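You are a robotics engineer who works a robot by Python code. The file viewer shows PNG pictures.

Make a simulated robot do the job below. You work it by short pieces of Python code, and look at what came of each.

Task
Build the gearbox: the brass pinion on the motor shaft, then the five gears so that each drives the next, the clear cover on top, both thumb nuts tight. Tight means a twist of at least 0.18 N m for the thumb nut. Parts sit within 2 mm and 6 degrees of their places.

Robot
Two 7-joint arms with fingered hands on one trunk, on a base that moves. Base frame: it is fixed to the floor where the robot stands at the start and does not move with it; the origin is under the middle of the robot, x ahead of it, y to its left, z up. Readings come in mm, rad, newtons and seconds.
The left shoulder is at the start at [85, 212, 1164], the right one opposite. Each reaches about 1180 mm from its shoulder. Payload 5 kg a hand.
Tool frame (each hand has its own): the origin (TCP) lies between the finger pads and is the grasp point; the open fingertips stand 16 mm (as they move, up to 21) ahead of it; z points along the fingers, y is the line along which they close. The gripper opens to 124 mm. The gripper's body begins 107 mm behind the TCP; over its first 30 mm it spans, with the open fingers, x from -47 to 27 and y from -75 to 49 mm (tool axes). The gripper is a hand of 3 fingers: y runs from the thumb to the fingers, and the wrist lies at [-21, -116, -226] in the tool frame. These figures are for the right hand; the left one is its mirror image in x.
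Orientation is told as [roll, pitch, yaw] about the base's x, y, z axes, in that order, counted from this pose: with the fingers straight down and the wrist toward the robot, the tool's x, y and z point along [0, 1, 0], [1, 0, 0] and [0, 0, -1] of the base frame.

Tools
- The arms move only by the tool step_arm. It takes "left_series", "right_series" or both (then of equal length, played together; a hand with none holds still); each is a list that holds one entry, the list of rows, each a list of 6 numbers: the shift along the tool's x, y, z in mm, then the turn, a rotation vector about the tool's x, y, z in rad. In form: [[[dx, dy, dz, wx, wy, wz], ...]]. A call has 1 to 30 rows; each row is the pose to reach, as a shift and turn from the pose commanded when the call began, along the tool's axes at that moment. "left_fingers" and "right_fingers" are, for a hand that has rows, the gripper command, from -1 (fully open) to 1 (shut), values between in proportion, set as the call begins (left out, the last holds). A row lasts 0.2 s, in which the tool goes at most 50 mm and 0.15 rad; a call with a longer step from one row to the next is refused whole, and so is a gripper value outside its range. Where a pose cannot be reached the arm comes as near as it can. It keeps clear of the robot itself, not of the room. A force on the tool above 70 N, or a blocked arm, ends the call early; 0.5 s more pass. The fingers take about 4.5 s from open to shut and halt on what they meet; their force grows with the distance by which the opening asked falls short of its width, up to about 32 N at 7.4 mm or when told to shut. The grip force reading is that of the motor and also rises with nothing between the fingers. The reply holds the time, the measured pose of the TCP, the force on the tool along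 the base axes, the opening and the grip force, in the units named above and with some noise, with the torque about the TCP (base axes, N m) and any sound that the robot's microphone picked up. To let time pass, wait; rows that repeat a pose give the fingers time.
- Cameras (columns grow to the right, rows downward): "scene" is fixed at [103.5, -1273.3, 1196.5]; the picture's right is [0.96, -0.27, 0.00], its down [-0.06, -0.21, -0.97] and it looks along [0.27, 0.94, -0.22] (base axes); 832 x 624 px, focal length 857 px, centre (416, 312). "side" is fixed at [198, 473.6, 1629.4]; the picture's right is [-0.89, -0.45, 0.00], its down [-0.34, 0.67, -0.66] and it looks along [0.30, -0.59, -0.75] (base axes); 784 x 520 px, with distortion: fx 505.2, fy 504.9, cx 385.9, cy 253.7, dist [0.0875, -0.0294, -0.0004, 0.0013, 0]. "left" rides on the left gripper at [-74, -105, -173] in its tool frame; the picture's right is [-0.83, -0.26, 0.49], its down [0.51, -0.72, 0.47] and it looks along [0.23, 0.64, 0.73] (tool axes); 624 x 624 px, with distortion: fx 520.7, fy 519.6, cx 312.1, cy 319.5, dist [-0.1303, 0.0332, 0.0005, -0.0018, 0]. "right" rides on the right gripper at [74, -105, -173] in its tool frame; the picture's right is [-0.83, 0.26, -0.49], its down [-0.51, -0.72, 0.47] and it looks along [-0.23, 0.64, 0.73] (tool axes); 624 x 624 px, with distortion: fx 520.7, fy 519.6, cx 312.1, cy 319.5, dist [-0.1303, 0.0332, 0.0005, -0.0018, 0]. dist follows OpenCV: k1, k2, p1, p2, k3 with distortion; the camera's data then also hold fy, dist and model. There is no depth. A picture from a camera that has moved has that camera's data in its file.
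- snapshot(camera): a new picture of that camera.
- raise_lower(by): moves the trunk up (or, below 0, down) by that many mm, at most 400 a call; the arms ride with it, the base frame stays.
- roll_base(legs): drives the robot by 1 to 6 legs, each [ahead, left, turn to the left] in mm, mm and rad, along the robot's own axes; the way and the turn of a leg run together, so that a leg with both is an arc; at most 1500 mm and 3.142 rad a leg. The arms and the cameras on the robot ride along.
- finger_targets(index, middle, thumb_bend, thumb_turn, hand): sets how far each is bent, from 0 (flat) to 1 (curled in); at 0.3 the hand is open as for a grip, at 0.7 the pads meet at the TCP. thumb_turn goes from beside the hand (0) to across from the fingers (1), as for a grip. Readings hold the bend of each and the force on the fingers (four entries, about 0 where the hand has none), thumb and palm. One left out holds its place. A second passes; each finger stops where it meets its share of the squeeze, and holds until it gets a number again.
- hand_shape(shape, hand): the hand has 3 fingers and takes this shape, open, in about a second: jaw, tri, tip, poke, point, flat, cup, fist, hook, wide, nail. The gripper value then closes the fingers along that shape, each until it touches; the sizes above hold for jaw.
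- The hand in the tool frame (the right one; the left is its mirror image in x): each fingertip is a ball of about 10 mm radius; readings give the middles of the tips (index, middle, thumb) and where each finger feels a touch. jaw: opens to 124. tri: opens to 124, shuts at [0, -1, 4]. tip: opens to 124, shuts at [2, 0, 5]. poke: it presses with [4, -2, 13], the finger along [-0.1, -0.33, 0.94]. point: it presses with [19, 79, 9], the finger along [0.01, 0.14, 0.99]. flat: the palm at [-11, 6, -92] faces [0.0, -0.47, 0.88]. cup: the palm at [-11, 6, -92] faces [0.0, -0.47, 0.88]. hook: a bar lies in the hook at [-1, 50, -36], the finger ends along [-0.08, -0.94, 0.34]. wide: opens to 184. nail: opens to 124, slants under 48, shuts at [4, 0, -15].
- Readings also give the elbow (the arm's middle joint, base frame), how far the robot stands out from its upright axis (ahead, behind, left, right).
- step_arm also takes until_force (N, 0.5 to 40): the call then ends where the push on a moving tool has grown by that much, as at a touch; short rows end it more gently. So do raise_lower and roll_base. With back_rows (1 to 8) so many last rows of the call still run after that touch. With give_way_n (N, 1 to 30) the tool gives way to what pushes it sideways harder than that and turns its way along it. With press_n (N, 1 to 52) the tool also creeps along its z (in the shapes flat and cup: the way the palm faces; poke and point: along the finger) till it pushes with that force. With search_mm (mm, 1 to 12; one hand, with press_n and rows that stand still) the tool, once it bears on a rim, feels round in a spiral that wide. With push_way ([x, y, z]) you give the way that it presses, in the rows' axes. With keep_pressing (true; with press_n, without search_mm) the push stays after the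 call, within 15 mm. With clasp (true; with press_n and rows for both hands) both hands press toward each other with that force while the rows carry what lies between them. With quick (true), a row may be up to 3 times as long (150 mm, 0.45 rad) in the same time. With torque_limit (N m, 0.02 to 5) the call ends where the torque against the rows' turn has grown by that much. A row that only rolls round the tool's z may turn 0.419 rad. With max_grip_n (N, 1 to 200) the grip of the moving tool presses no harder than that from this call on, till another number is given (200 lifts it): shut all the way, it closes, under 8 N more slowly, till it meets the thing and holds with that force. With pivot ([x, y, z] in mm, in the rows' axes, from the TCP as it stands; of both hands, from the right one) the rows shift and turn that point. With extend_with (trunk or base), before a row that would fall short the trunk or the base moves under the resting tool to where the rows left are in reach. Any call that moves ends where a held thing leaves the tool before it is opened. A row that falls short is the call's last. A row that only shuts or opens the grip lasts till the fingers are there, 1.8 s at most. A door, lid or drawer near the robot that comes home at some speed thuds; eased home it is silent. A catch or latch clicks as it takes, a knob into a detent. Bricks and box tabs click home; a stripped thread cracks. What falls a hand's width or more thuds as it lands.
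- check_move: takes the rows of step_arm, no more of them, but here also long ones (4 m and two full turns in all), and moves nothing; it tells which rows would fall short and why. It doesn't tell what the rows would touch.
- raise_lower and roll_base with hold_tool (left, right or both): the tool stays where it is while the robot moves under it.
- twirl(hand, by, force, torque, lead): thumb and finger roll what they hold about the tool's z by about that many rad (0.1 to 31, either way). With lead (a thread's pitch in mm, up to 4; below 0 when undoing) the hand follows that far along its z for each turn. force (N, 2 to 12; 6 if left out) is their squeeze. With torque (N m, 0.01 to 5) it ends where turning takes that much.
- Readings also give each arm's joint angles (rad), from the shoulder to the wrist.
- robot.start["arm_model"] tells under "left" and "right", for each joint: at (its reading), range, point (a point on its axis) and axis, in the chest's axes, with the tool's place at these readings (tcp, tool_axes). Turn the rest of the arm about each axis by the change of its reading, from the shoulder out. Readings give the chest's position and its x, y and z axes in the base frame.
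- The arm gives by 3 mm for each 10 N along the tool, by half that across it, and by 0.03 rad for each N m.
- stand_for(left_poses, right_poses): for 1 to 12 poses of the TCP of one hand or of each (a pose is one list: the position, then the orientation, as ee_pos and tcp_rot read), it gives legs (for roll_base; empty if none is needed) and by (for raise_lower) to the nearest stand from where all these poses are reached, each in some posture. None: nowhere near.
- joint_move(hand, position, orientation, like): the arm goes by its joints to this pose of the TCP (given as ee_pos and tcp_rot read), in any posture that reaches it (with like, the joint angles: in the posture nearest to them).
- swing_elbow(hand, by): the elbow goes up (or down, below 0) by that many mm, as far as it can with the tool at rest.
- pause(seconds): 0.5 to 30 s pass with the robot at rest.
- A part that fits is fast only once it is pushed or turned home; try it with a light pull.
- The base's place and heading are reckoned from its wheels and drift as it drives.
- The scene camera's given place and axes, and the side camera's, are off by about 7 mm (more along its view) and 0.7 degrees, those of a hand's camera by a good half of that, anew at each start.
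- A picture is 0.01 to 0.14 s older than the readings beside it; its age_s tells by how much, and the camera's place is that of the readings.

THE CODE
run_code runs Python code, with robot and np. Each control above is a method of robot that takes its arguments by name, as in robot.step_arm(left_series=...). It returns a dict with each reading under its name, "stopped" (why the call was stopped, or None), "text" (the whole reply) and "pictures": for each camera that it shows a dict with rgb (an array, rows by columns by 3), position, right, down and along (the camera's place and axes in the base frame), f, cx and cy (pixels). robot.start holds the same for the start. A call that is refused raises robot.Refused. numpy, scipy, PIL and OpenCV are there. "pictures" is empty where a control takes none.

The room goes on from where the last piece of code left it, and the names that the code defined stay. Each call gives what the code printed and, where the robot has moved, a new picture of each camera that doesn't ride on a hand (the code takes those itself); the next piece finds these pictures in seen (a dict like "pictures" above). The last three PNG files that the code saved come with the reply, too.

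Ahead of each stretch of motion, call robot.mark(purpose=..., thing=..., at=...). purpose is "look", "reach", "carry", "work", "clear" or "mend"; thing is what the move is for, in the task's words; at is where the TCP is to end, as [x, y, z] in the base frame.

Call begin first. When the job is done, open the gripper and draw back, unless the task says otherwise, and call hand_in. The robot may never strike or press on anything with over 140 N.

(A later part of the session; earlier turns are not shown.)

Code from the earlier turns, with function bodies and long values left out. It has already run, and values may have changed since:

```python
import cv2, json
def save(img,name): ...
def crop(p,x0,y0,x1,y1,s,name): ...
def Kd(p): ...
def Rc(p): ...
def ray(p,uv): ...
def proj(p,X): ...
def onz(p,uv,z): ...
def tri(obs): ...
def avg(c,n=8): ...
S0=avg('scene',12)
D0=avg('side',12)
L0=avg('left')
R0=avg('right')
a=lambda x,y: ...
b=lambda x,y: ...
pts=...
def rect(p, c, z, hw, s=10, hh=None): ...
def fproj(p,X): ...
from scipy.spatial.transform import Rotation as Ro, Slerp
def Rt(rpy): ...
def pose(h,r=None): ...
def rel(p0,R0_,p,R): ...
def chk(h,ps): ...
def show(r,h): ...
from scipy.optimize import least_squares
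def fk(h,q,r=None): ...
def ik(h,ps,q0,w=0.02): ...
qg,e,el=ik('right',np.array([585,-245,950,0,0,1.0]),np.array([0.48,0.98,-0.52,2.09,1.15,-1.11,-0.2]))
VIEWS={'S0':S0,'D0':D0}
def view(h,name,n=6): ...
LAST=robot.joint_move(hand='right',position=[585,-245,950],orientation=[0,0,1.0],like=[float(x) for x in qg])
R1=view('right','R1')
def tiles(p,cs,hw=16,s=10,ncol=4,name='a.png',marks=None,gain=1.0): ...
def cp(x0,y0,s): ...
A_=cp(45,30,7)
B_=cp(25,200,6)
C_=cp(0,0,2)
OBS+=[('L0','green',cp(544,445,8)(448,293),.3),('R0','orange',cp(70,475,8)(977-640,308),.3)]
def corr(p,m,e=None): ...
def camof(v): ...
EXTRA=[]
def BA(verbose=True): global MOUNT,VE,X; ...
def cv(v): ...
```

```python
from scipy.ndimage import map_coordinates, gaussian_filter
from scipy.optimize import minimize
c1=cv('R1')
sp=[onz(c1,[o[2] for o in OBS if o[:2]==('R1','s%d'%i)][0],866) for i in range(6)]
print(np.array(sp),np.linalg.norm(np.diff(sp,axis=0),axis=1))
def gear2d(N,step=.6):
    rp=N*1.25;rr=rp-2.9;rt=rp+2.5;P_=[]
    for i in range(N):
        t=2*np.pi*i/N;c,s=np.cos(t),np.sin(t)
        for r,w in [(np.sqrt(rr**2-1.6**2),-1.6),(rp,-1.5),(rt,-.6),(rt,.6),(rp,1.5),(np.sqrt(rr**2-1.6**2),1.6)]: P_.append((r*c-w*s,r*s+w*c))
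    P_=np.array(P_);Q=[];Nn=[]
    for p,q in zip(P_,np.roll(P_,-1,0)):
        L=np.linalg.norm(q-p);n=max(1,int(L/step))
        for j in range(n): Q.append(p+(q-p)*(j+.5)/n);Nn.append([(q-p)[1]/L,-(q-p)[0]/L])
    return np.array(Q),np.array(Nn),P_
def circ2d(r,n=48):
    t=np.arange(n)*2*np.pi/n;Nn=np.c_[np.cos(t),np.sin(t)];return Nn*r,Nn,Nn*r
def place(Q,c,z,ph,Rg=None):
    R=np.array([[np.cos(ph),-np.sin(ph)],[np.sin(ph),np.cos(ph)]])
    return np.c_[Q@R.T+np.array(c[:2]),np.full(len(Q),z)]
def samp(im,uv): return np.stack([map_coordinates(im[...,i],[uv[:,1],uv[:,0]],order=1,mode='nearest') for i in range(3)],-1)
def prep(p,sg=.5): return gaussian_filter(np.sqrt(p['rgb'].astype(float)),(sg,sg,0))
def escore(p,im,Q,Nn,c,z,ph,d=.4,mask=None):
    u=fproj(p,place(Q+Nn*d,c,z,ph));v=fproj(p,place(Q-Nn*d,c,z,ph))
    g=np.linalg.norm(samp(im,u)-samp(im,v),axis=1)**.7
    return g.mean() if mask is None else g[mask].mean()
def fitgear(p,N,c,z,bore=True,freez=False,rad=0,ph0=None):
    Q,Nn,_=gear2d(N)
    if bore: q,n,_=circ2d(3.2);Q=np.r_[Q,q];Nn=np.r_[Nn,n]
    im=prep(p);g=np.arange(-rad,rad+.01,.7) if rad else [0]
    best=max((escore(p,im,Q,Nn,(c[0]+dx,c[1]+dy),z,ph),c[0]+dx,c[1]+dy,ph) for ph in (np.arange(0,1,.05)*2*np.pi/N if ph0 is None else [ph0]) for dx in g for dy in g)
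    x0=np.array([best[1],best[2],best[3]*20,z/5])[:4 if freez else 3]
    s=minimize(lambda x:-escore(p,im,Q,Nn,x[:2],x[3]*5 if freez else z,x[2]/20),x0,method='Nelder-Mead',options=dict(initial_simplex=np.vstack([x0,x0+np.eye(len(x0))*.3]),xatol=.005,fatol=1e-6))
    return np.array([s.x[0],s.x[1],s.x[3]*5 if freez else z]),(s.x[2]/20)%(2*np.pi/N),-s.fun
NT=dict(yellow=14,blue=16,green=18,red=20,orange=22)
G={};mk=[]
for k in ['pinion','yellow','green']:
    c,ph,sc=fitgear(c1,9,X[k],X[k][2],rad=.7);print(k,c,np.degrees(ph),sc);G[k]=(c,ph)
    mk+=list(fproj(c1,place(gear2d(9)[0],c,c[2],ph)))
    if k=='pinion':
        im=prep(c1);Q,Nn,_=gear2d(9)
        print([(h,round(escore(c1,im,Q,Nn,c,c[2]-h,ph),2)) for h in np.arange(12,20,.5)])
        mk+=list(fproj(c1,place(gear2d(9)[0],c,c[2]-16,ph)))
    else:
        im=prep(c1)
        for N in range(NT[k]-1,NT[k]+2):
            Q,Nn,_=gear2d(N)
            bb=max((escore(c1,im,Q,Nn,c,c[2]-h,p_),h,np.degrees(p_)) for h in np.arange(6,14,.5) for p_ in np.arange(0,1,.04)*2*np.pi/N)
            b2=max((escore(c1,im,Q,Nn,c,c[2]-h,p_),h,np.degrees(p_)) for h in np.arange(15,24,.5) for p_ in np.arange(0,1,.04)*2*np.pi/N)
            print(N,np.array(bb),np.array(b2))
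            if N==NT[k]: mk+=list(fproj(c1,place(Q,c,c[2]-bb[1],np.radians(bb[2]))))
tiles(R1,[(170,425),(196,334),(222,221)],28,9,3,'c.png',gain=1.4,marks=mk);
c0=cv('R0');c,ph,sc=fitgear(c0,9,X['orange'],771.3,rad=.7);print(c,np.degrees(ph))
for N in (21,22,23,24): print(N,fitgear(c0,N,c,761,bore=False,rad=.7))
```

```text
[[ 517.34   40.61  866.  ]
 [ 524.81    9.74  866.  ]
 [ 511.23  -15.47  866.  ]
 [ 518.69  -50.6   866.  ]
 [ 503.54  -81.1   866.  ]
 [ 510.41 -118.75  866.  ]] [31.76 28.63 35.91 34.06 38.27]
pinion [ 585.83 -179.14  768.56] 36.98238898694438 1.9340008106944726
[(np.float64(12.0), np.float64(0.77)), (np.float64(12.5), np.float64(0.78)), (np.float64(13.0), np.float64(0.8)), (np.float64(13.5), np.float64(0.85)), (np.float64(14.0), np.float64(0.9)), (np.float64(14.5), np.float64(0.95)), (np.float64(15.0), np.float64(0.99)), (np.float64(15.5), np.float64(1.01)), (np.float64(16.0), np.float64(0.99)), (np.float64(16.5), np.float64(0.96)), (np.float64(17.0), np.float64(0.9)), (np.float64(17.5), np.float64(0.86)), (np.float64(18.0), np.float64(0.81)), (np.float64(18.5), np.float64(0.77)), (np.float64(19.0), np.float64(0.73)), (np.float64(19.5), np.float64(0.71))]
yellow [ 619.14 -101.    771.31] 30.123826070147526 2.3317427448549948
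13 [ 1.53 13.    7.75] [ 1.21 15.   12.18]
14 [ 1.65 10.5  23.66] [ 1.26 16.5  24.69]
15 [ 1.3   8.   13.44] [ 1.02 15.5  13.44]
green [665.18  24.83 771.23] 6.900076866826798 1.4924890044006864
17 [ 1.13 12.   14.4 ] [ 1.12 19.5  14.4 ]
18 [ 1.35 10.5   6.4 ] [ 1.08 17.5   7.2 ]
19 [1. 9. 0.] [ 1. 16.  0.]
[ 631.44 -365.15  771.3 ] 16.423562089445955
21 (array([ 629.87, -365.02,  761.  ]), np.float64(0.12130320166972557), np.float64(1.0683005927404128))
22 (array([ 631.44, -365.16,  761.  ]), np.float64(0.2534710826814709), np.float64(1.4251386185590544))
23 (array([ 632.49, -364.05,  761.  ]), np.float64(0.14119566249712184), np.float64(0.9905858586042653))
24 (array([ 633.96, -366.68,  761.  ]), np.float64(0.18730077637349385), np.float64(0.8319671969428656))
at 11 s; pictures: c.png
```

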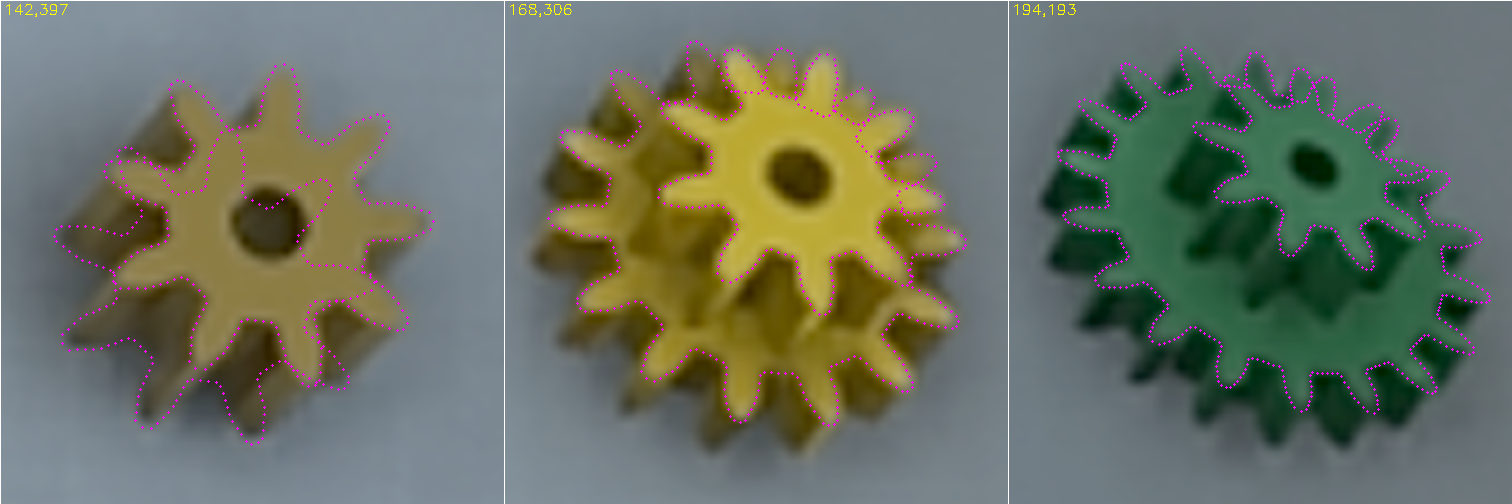

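```python
CMD={'right':(np.array([585,-245,950.]),Rt([0,0,1.0])),'left':pose('left')}
from scipy.interpolate import PchipInterpolator, CubicSpline
def plan(h,wps,n=None,v=30,w=.11):
    # wps: list of (pos, R or rpy or None); smooth path through them, eased at both ends
    p0,R0_=CMD[h];Ps=[p0]+[np.array(x[0],float) for x in wps]
    Rs=[R0_]+[None if x[1] is None else (np.array(x[1]) if np.ndim(x[1])==2 else Rt(x[1])) for x in wps]
    if Rs[-1] is None: Rs[-1]=[r for r in Rs if r is not None][-1]
    s=np.r_[0,np.cumsum(np.maximum(np.linalg.norm(np.diff(Ps,axis=0),axis=1),1e-3)**.8)];s/=s[-1]
    ii=[i for i,r in enumerate(Rs) if r is not None]
    sl=Slerp(s[ii],Ro.from_matrix([Rs[i] for i in ii]));pc=PchipInterpolator(s,np.array(Ps))
    m=n or 2
    while True:
        t=np.arange(m+1)/m;u=np.clip(.35*t+.65*(3*t*t-2*t**3),0,1)
        Pp=pc(u);Rr=sl(u)
        if (np.linalg.norm(np.diff(Pp,axis=0),axis=1).max()<=v and (Rr[:-1].inv()*Rr[1:]).magnitude().max()<=w) or m>=30: break
        m+=1
    return [rel(p0,R0_,p,R) for p,R in zip(Pp[1:],Rr[1:].as_matrix())],(Pp[-1],Rr[-1].as_matrix()),Pp
def go(h,wps,n=None,v=30,w=.11,fingers=None,hold=0,quiet=False,**kw):
    global LAST
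    rows,end,_=plan(h,wps,n,v,w);rows+= [rows[-1]]*hold
    t=robot.check_move(**{h+'_series':[rows]})['text']
    if 'every row is in reach' not in t: raise RuntimeError(t)
    ar={h+'_series':[rows]}
    if fingers is not None: ar[h+'_fingers']=fingers
    LAST=robot.step_arm(**ar,**kw)
    CMD[h]=end if not LAST['stopped'] and 'press_n' not in kw else (pose(h)[0],end[1])
    if not quiet: print('rows',len(rows),end='  ');show(LAST,h)
    return LAST
CAMT={'right':np.array([74,-105,-173.]),'left':np.array([-74,-105,-173.])}
robot.mark(purpose='reach',thing='brass pinion',at=[586,-179,770])
go('right',[((585.8,-179.1,812),[0,0,0.995])],n=14,fingers=0.25)
for i in range(8):
    p=robot.snapshot(camera='right')['pictures']['right'];print(p['position'],p['along']*1000,p['age_s'])
R2=view('right','R2');crop(R2,0,0,624,624,2,'a.png')
print(LAST['pictures'].keys(),LAST['pictures']['right']['position'] if 'right' in LAST['pictures'] else '')
```

```text
rows 14  t 14.9 stop None | right [586.3, -179.2, 813.1] [0.0, -0.003, 0.998] F [-0.4, -0.1, -0.6] T [0.02, 0.0, 0.02] gap 45.3 grip 0.0 tips [[1.2, 32.6, 5.2], [-13.9, -4.1, -57.2], [-0.2, -34.0, 2.8]] ff [0.0, 0.1, 0.1, 0.0, 0.0, 0.1]
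[ 466.6 -228.   985.7] [ 544.2  414.6 -729.3] 0.05
[ 466.6 -228.   985.7] [ 544.2  414.6 -729.3] 0.05
[ 466.6 -228.   985.7] [ 544.2  414.6 -729.3] 0.05
[ 466.6 -228.   985.7] [ 544.2  414.6 -729.3] 0.05
[ 466.6 -228.   985.7] [ 544.2  414.6 -729.3] 0.05
[ 466.6 -228.   985.7] [ 544.2  414.6 -729.3] 0.05
[ 466.6 -228.   985.7] [ 544.2  414.6 -729.3] 0.05
[ 466.6 -228.   985.7] [ 544.2  414.6 -729.3] 0.05
dict_keys([])
at 15 s; pictures: scene, side, a.png
```

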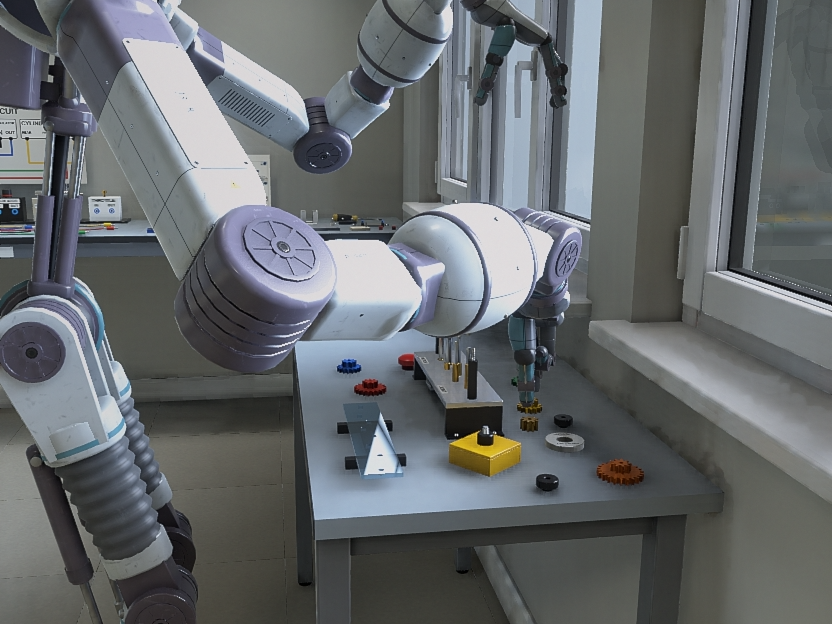

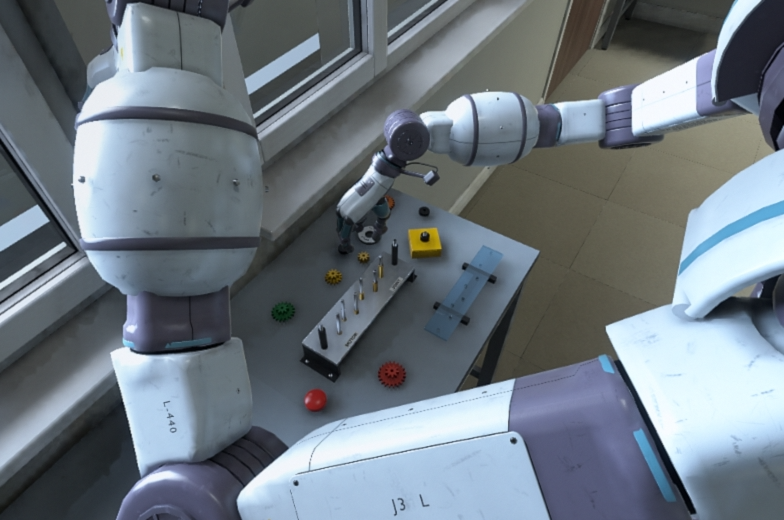

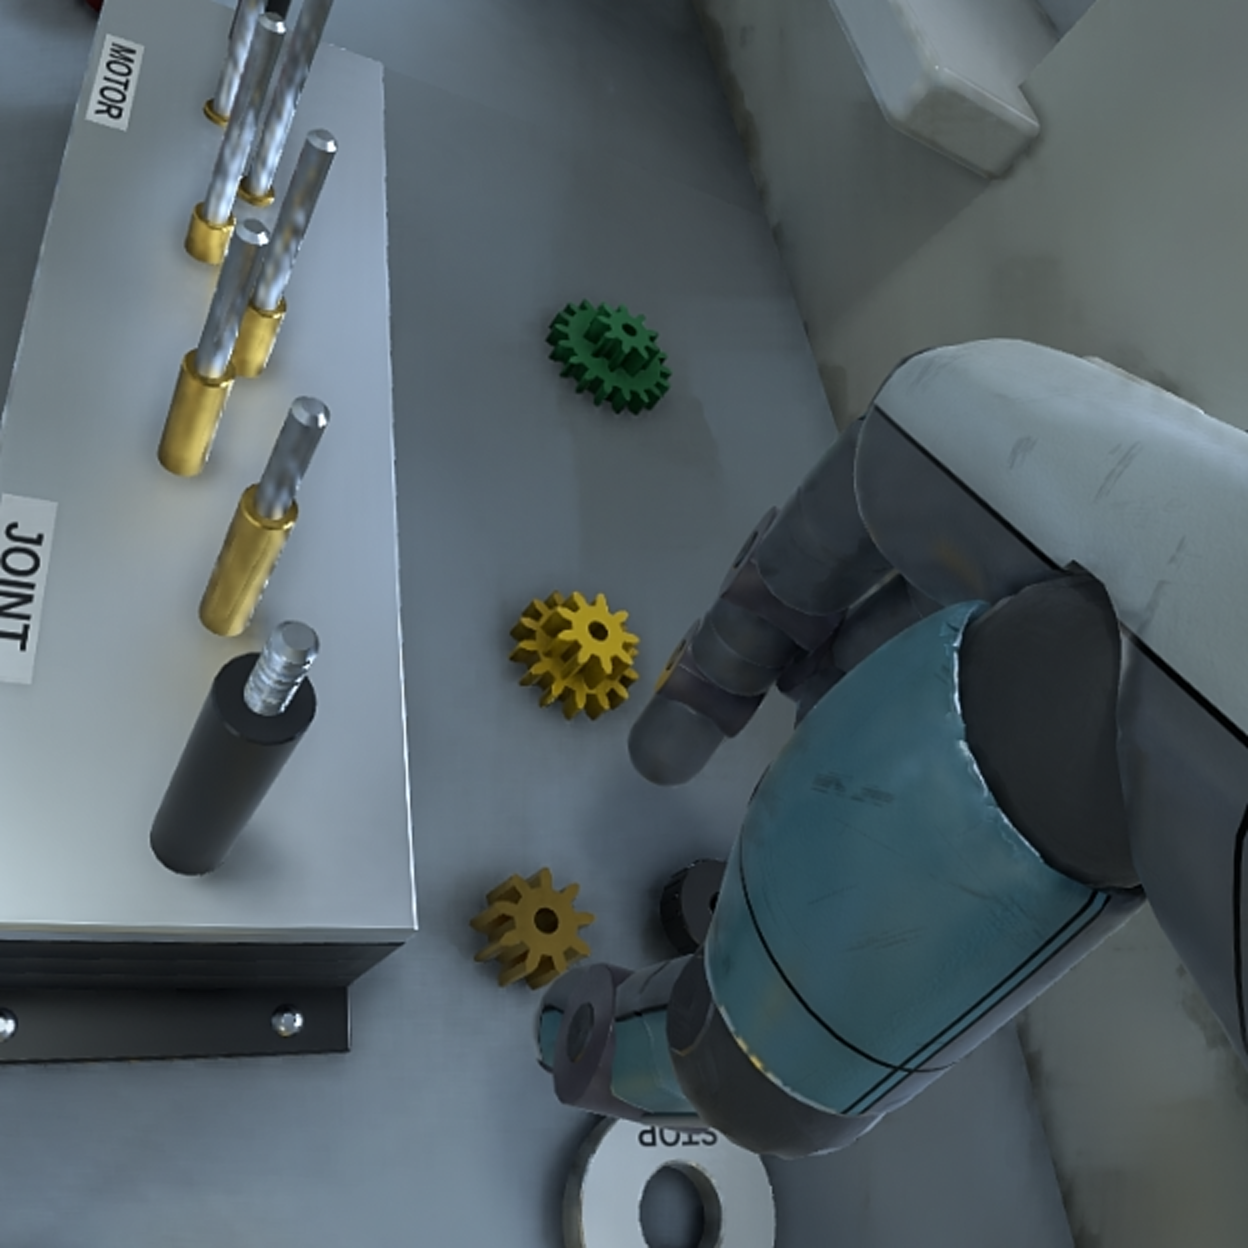

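```python
c2=cv('R2')
ks=['s2','s3','s4','s5','postJ','cFR']
cs=[fproj(c2,X[k])[0] for k in ks]
def toolcam(h,M=None):
    # the hand camera in the tool frame
    sgn=1 if h=='right' else -1
    p=dict(VIEWS['R0']);p.pop('tcp',None)
    p['position']=CAMT[h].copy();p['right'],p['down'],p['along']=CAMR[h]
    return corr(p,(M or MOUNT)[h])
for v,h,r in [('R0','right',robot.start),('L0','left',robot.start)]:
    VIEWS[v]['tcp'],VIEWS[v]['R']=pose(h,r)
np.set_printoptions(precision=4)
for v in ['L0','R0','R1','R2']:
    p=VIEWS[v];print(v,(Rc(p)@p['R']).ravel(),p['R'].T@(p['position']-p['tcp']))
np.set_printoptions(precision=2)
tip=R2['tcp']+R2['R']@R2['tips'][0]
cs.append(fproj(c2,tip)[0]);print(np.array(cs))
tiles(c2,cs,25,7,4,'a.png',marks=cs);
for k in ['pinion','yellow','green']:
    c,ph,sc=fitgear(c2,9,X[k],X[k][2],rad=2.8);print(k,c,np.degrees(ph),sc,fproj(c2,c))
```

```text
L0 [-0.8295 -0.2627  0.4927  0.5083 -0.7205  0.4716  0.2311  0.6417  0.7313] [ -73.3685 -104.4732 -172.9267]
R0 [-0.8302  0.263  -0.4916 -0.5071 -0.7226  0.4699 -0.2317  0.6393  0.7332] [  73.8    -104.6492 -175.5096]
R1 [-0.8304  0.2622 -0.4916 -0.5071 -0.721   0.4722 -0.2307  0.6414  0.7317] [  72.9227 -104.9005 -171.6821]
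R2 [-0.8296  0.2616 -0.4933 -0.5077 -0.7213  0.471  -0.2326  0.6412  0.7312] [  74.1457 -105.3682 -172.9169]
[[135.8    8.84]
 [160.28  67.03]
 [124.24 112.89]
 [153.85 202.13]
 [146.59 317.23]
 [206.81 463.57]
 [330.36 371.05]]
pinion [ 586.37 -179.39  768.56] 36.96573038948121 2.1541346410109337 [[272.71 459.94]]
yellow [ 619.59 -101.31  771.31] 29.919864479674406 2.8180502932897986 [[298.6  315.05]]
green [665.46  24.25 771.23] 7.048022107862683 1.750198447070948 [[314.18 164.5 ]]
at 15 s; pictures: a.png
```

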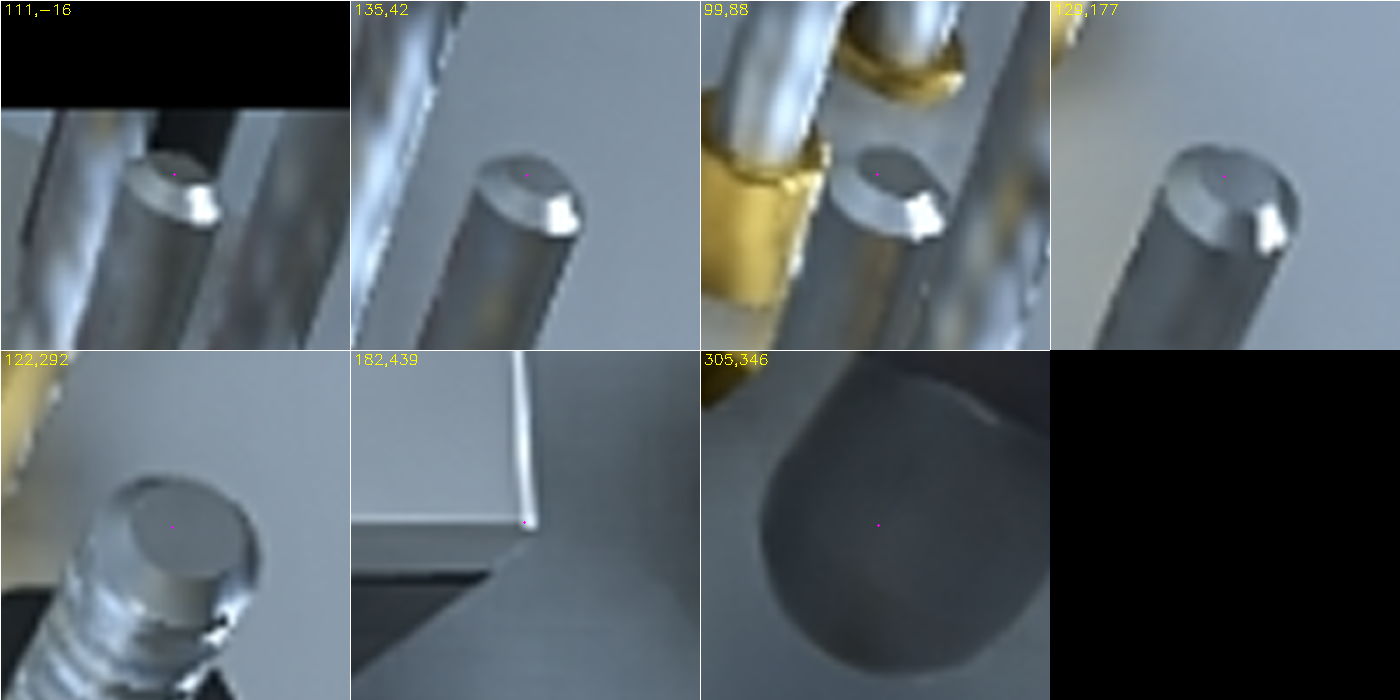

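```python
def orth(R): u,s,vt=np.linalg.svd(R);return u@vt
Rm=orth(np.mean([Rc(VIEWS[v])@VIEWS[v]['R'] for v in ['R0','R1','R2']],0))
CAMR={'right':Rm,'left':np.diag([-1,1,1])@Rm@np.diag([-1,1,1])};print(CAMR)
def tl(o,x,y,s=7,w=350): return (o[0]+(x%w)/s,o[1]+(y%w)/s)
OBS+=[('R2','s2',tl((111,-16),180,169),.4),('R2','s3',tl((135,42),536,172),.4),('R2','s4',tl((99,88),889,171),.4),('R2','s5',tl((129,177),1238,178),.4),('R2','postJ',tl((122,292),188,530),.4),('R2','cFR',tl((182,439),536,523),.6),
('R2','pinion',(272.71,459.94),.2),('R2','yellow',(298.6,315.05),.2),('R2','green',(314.18,164.5),.25)]
def setobs(v,k,uv,s):
    global OBS
    OBS=[o for o in OBS if o[:2]!=(v,k)]+[(v,k,tuple(uv),s)]
for k in G: setobs('R1',k,fproj(c1,G[k][0])[0],.2)
TIPOBS=[('right',R2['tips'][0],(334.7,371.1))]
EXTRA=[lambda M,C,X:np.concatenate([(fproj(toolcam(h,M),t)[0]-uv)/1.5 for h,t,uv in TIPOBS])]
BA()
tc=toolcam('right')
for v in ['R0','R1','R2']:
    p=VIEWS[v];tp=p.get('tips',np.array(robot.start['right_fingertips']));print(v,fproj(tc,tp).ravel())
cs=fproj(tc,R1['tips'][0]);i1=tiles(R1,cs,30,7,1,'a.png',marks=cs,gain=1.4)
cs=fproj(tc,np.array(robot.start['right_fingertips'])[:2]);i2=tiles(R0,cs,30,7,2,'a.png',marks=cs,gain=1.4)
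save(np.hstack([i1,i2]),'a.png')
```

```text
{'right': array([[-0.83,  0.26, -0.49],
       [-0.51, -0.72,  0.47],
       [-0.23,  0.64,  0.73]]), 'left': array([[-0.83, -0.26,  0.49],
       [ 0.51, -0.72,  0.47],
       [ 0.23,  0.64,  0.73]])}
cost 20.48880544026553
scene [ 0.57  3.49 -3.06 -2.48  1.85  9.76]
side [ 0.14 -1.66  2.41  2.79 -0.53 -0.26]
left [ 1.13  1.13 -3.36  1.65 -1.96 -0.32]
right [-1.48 -1.59  1.71 -0.24 -1.96 -1.5 ]
blue [389.18 179.3  769.95]
cFR [ 540.23 -184.59  800.28]
cNL [487.18  99.51 800.25]
cNR [ 457.83 -177.59  800.24]
cov1 [332.63 -55.64 770.07]
cov2 [383.96 -60.27 770.06]
cov3 [ 354.44 -330.33  770.03]
cov4 [ 304.2  -323.65  770.06]
green [664.65  24.78 769.88]
nutA [ 524.27 -378.77  766.34]
nutB [ 637.89 -180.9   766.32]
orange [ 631.65 -364.6   769.96]
pinion [ 585.35 -178.89  767.39]
postJ [ 501.03 -164.32  874.39]
postM [527.11  79.73 874.38]
red [398.95  52.08 769.94]
s0 [516.73  40.21 864.87]
s1 [524.26   9.35 864.9 ]
s2 [510.68 -15.77 864.93]
s3 [518.05 -50.63 864.86]
s4 [503.09 -81.16 864.92]
s5 [ 509.92 -118.87  864.89]
yellow [ 618.65 -100.87  769.98]
[np.float64(31.77), np.float64(28.55), np.float64(35.63), np.float64(34.0), np.float64(38.32)]
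R0 [340.36 302.43 379.63 326.93 266.63 615.47]
R1 [355.69 309.02 445.35 404.58 266.63 615.47]
R2 [334.02 370.97 445.35 404.58 298.19 510.33]
at 15 s; pictures: a.png
```

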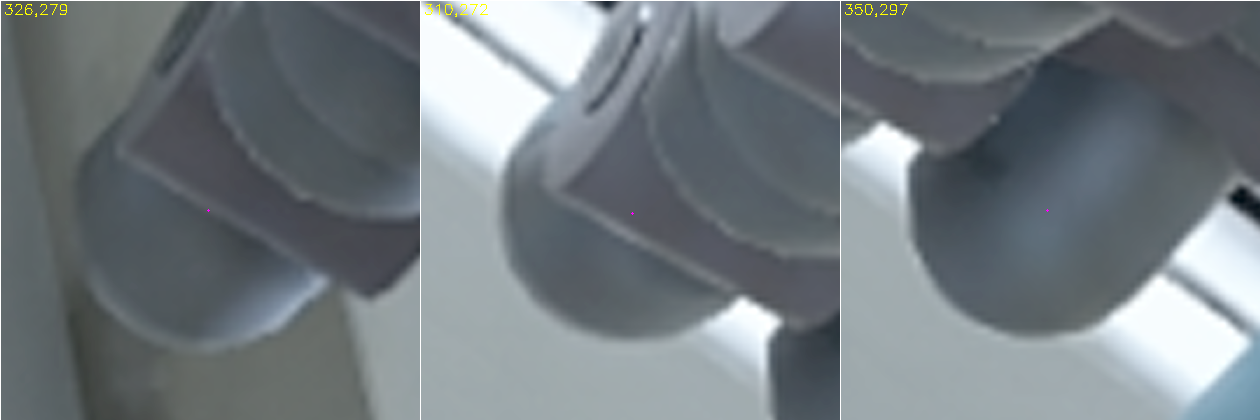

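```python
Rg=Rt([0,0,.995]);pg=np.array([585.35,-178.9,768.0])-Rg@[.6,-.7,0]
go('right',[(pg,Rg)],n=6)
R3=view('right','R3')
go('right',[(pg,Rg)],n=2,fingers=1,max_grip_n=14,hold=3)
R4=view('right','R4')
save(np.hstack([crop(R3,220,330,420,530,4,'a.png'),crop(R4,220,330,420,530,4,'a.png')]),'a.png')
print(LAST['text'])
```

```text
rows 6  t 16.6 stop None | right [586.7, -178.0, 767.8] [0.0, -0.003, 0.998] F [0.2, -0.9, 0.7] T [0.0, 0.0, 0.01] gap 45.3 grip 0.1 tips [[1.2, 32.6, 5.2], [-13.9, -4.1, -57.2], [-0.2, -34.0, 2.8]] ff [0.1, 0.1, 0.0, 0.0, 0.1, 0.1]
rows 5  t 19.2 stop None | right [586.8, -178.0, 767.9] [0.0, -0.003, 0.998] F [0.4, -0.2, -0.5] T [0.0, -0.02, 0.0] gap 21.1 grip 6.3 tips [[3.8, 16.9, 4.5], [-12.7, -3.3, -69.3], [0.2, -24.1, 2.6]] ff [5.2, 0.0, 0.1, 0.0, 4.6, 0.0]
time_s: 19.2
left_ee_pos: [680.6, 132.9, 1230.1]
left_tcp_rot: [-0.002, 0.002, 0.0]
left_wrist_force: [0.0, 0.0, 0.3]
left_mean force: [-0.02, -0.04, 0.01]
left_torque: [0.0, 0.02, 0.02]
left_finger_gap: 123.8
left_gripper_force: 0.1
left_shape: jaw
left_bend: [0.3, 0.3, 0.3, 0.97]
left_finger forces: [0.0, 0.0, 0.0, 0.0, 0.0, 0.0]
left_fingertips: [[-9.1, 70.9, 3.7], [15.1, 71.7, 4.9], [0.4, -72.4, 2.6]]
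left_joint angles: [1.124, 0.51, -0.59, 1.983, 0.646, -1.92, 0.75]
left_elbow: [380.8, 428.8, 1159.0]
right_ee_pos: [586.8, -178.0, 767.9]
right_tcp_rot: [0.0, -0.003, 0.998]
right_wrist_force: [0.4, -0.2, -0.5]
right_mean force: [0.04, 0.06, 0.1]
right_torque: [0.0, -0.02, 0.0]
right_finger_gap: 21.1
right_gripper_force: 6.3
right_shape: tip
right_bend: [0.64, 1.0, 0.61, 1.0]
right_finger forces: [5.2, 0.0, 0.1, 0.0, 4.6, 0.0]
right_fingertips: [[3.8, 16.9, 4.5], [-12.7, -3.3, -69.3], [0.2, -24.1, 2.6]]
right_touch: [[1.7, 11.8, 4.6], -, [-0.8, -14.9, 2.6]]
right_joint angles: [0.489, 0.728, -0.677, 1.712, 1.072, -0.953, -0.506]
right_elbow: [162.1, -514.7, 1032.8]
right joints allow a turn about the tool's z of: [3.316, -2.967]
trunk travel left (down, up): [-557.0, 6.0]
robot x, y, heading: [-1.2, 2.7, -0.002]
stands out: [777.0, 260.0, 519.0, 610.0]
chest position: [-10.3, -0.0, 1376.7]
chest axes: [[0.9893, 0.0, -0.146], [0.0, 1.0, 0.0], [0.146, 0.0, 0.9893]]
at 19 s; pictures: scene, side, a.png
```

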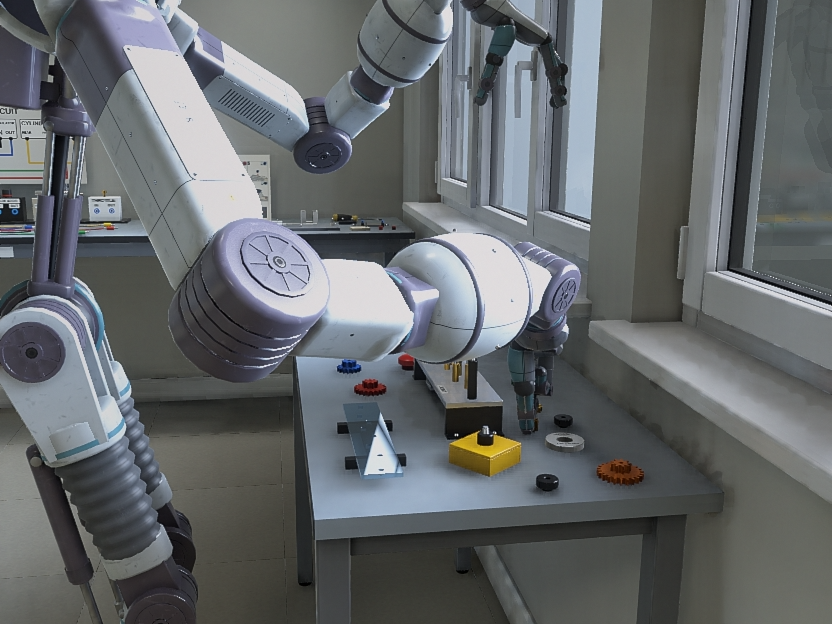

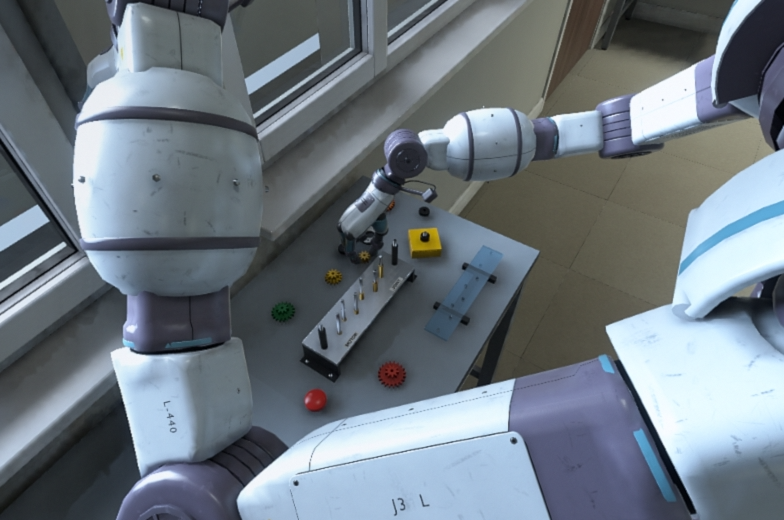

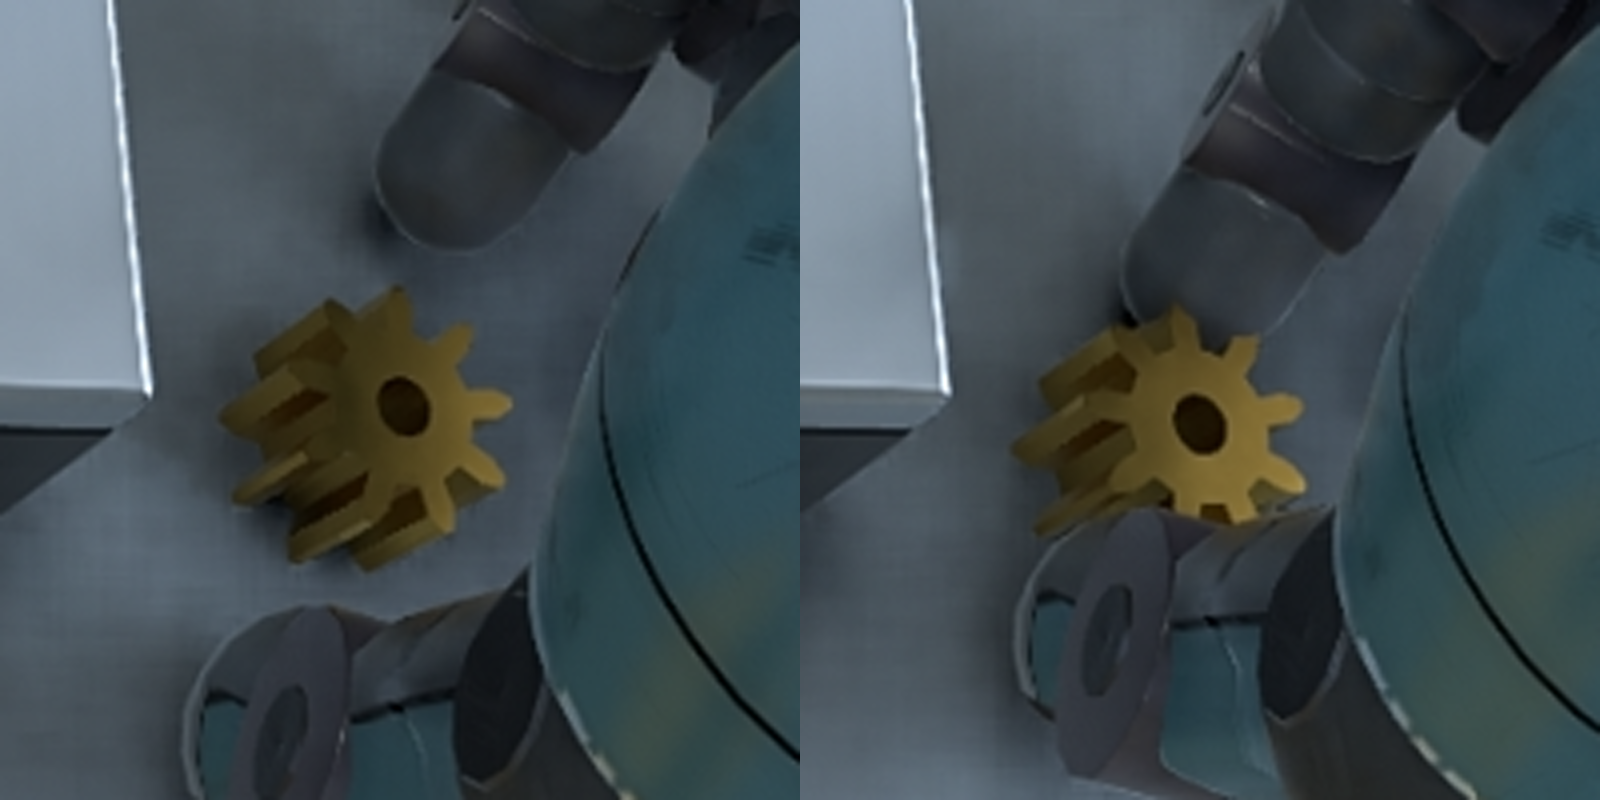

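```python
c3=cv('R3')
for k in ['pinion','yellow','green']:
    c,ph,sc=fitgear(c3,9,X[k],X[k][2],rad=2.1);print(k,c,np.degrees(ph),sc);setobs('R3',k,fproj(c3,c)[0],.25)
def fixed(c,n=6):
    p=avg(c,n);return corr(p,MOUNT[c])
def planeview(p,O,U,V,ur,vr,s=6,grid=10,gain=1.3):
    u=np.arange(ur[0],ur[1],1/s);v=np.arange(vr[0],vr[1],1/s);UU,VV=np.meshgrid(u,v)
    m=fproj(p,O+UU.reshape(-1,1)*U+VV.reshape(-1,1)*V).reshape(UU.shape+(2,)).astype(np.float32)
    t=cv2.remap(p['rgb'],m[...,0],m[...,1],cv2.INTER_CUBIC);t=(255*(t/255.)**(1/gain)).astype(np.uint8)
    for a_ in range(ur[0],ur[1],grid):
        cv2.putText(t,str(a_),(int((a_-ur[0])*s),10),0,.35,(255,255,0))
        for b_ in range(vr[0],vr[1],grid):
            cv2.circle(t,(int((a_-ur[0])*s),int((b_-vr[0])*s)),1,(255,255,0),-1)
            cv2.putText(t,str(b_),(0,int((b_-vr[0])*s)),0,.35,(255,255,0))
    return t
s=fixed('scene');d=fixed('side');O,R=pose('right')
save(np.hstack([planeview(s,O,-R[:,0],R[:,2],(-50,50),(-120,30)),planeview(d,O,-R[:,1],R[:,2],(-70,70),(-120,30))]),'a.png')
crop(cv('R1'),360,270,480,390,8,'b.png');
```

```text
pinion [ 584.57 -178.67  767.39] 36.908857546892314 1.892314046184925
yellow [ 617.99 -100.51  769.98] 29.75697784247446 2.9140384591020947
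green [664.08  25.16 769.88] 6.572822768534678 1.753615304940937
at 19 s; pictures: a.png, b.png
```

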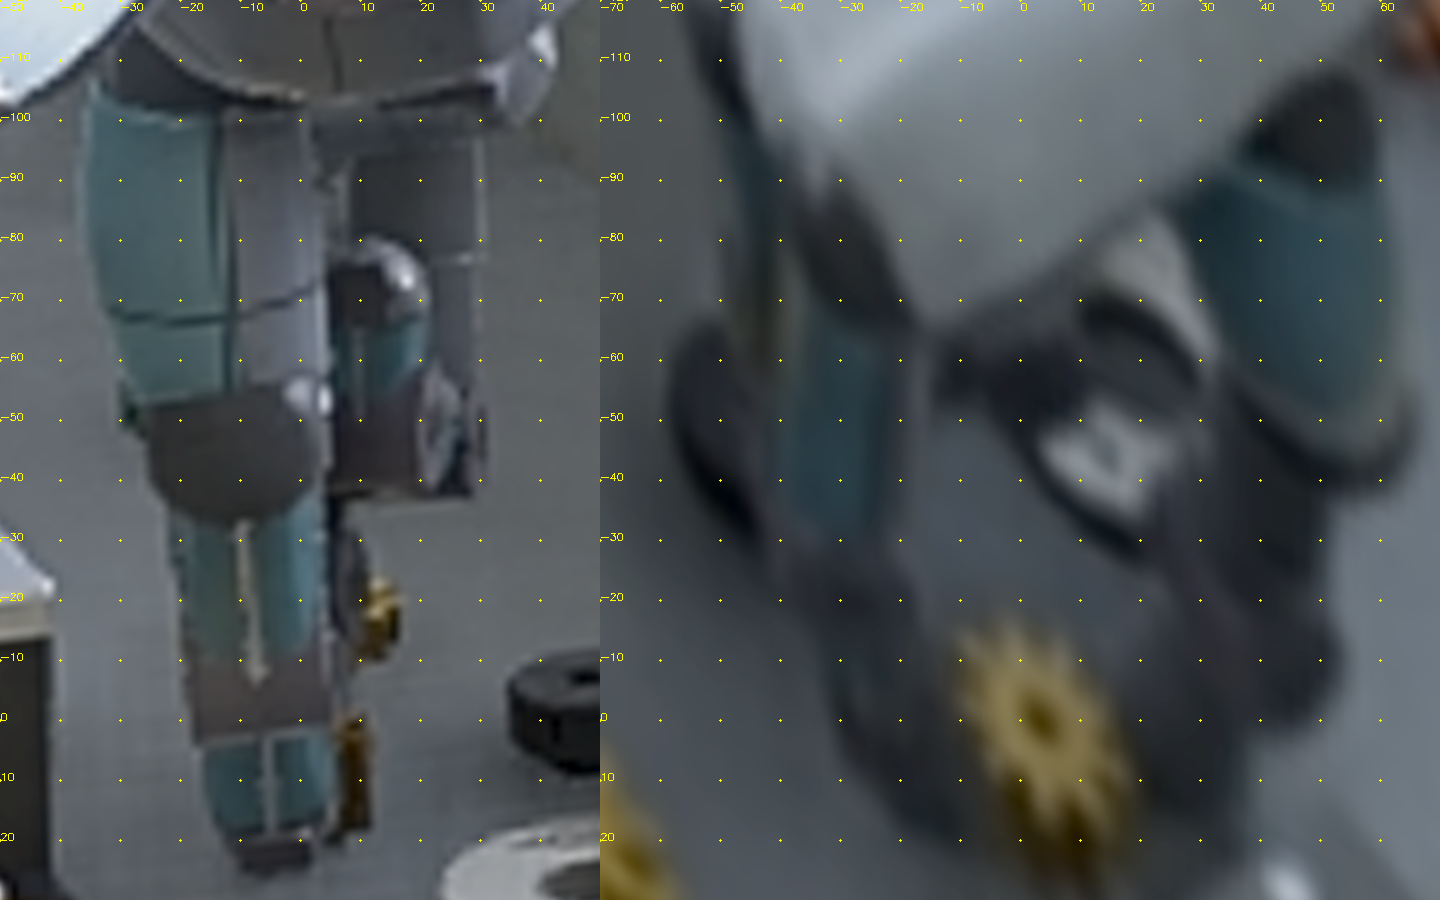

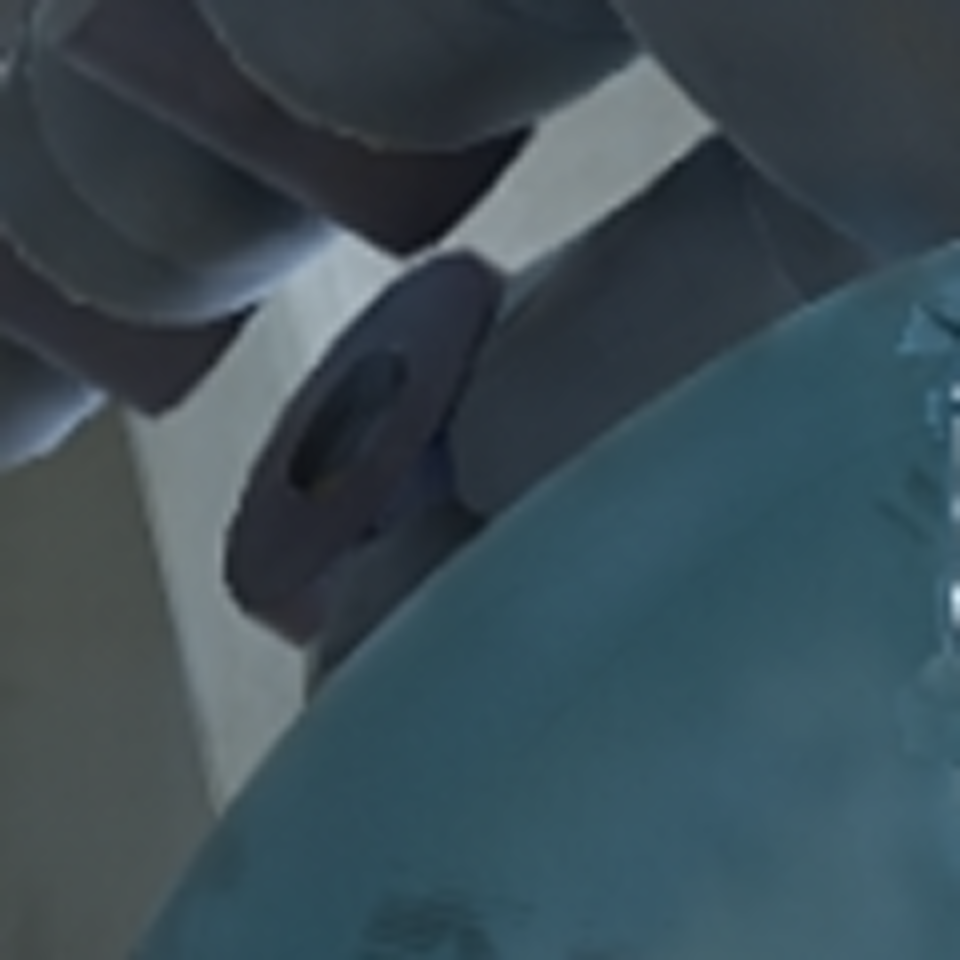

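```python
BA(False)
c4=corr(R4,MOUNT['right'],VE['R3'])
c,ph,sc=fitgear(c4,9,X['pinion'],X['pinion'][2],rad=3.5);print(c,np.degrees(ph),sc)
off=R4['R'].T@(c-R4['tcp']-VE['R3'][:3]);print('in hand',off,VE['R3'],X['s0'],X['pinion'])
Rp=Rt([0,0,.35]);tp=np.r_[X['s0'][:2],907]-Rp@np.r_[off[:2],0]
robot.mark(purpose='carry',thing='brass pinion',at=[float(tp[0]),float(tp[1]),818])
p0=CMD['right'][0]
go('right',[(p0+[0,0,35],CMD['right'][1]),((578,-140,885),None),((545,-40,912),None),(tp,Rp)],v=32)
R5=view('right','R5');crop(R5,0,0,624,624,2,'a.png');crop(R5,200,340,400,540,6,'b.png');
```

```text
[ 584.35 -180.5   767.14] 4.086655501373238 2.3032550373345213
in hand [ 1.13 -3.52  0.75] [ 0.4  -0.15 -0.   -0.    0.   -0.  ] [516.58  40.41 864.78] [ 585.21 -178.73  767.14]
rows 16  t 22.8 stop None | right [519.1, 40.0, 907.1] [0.0, 0.0, 0.346] F [-0.5, -0.2, 0.5] T [-0.03, 0.02, 0.01] gap 18.2 grip 6.1 tips [[2.9, 16.1, 5.3], [-13.2, -1.6, -71.9], [0.9, -23.0, 2.8]] ff [5.2, 0.0, 0.0, 0.1, 5.3, 0.1]
at 23 s; pictures: scene, side, a.png, b.png
```

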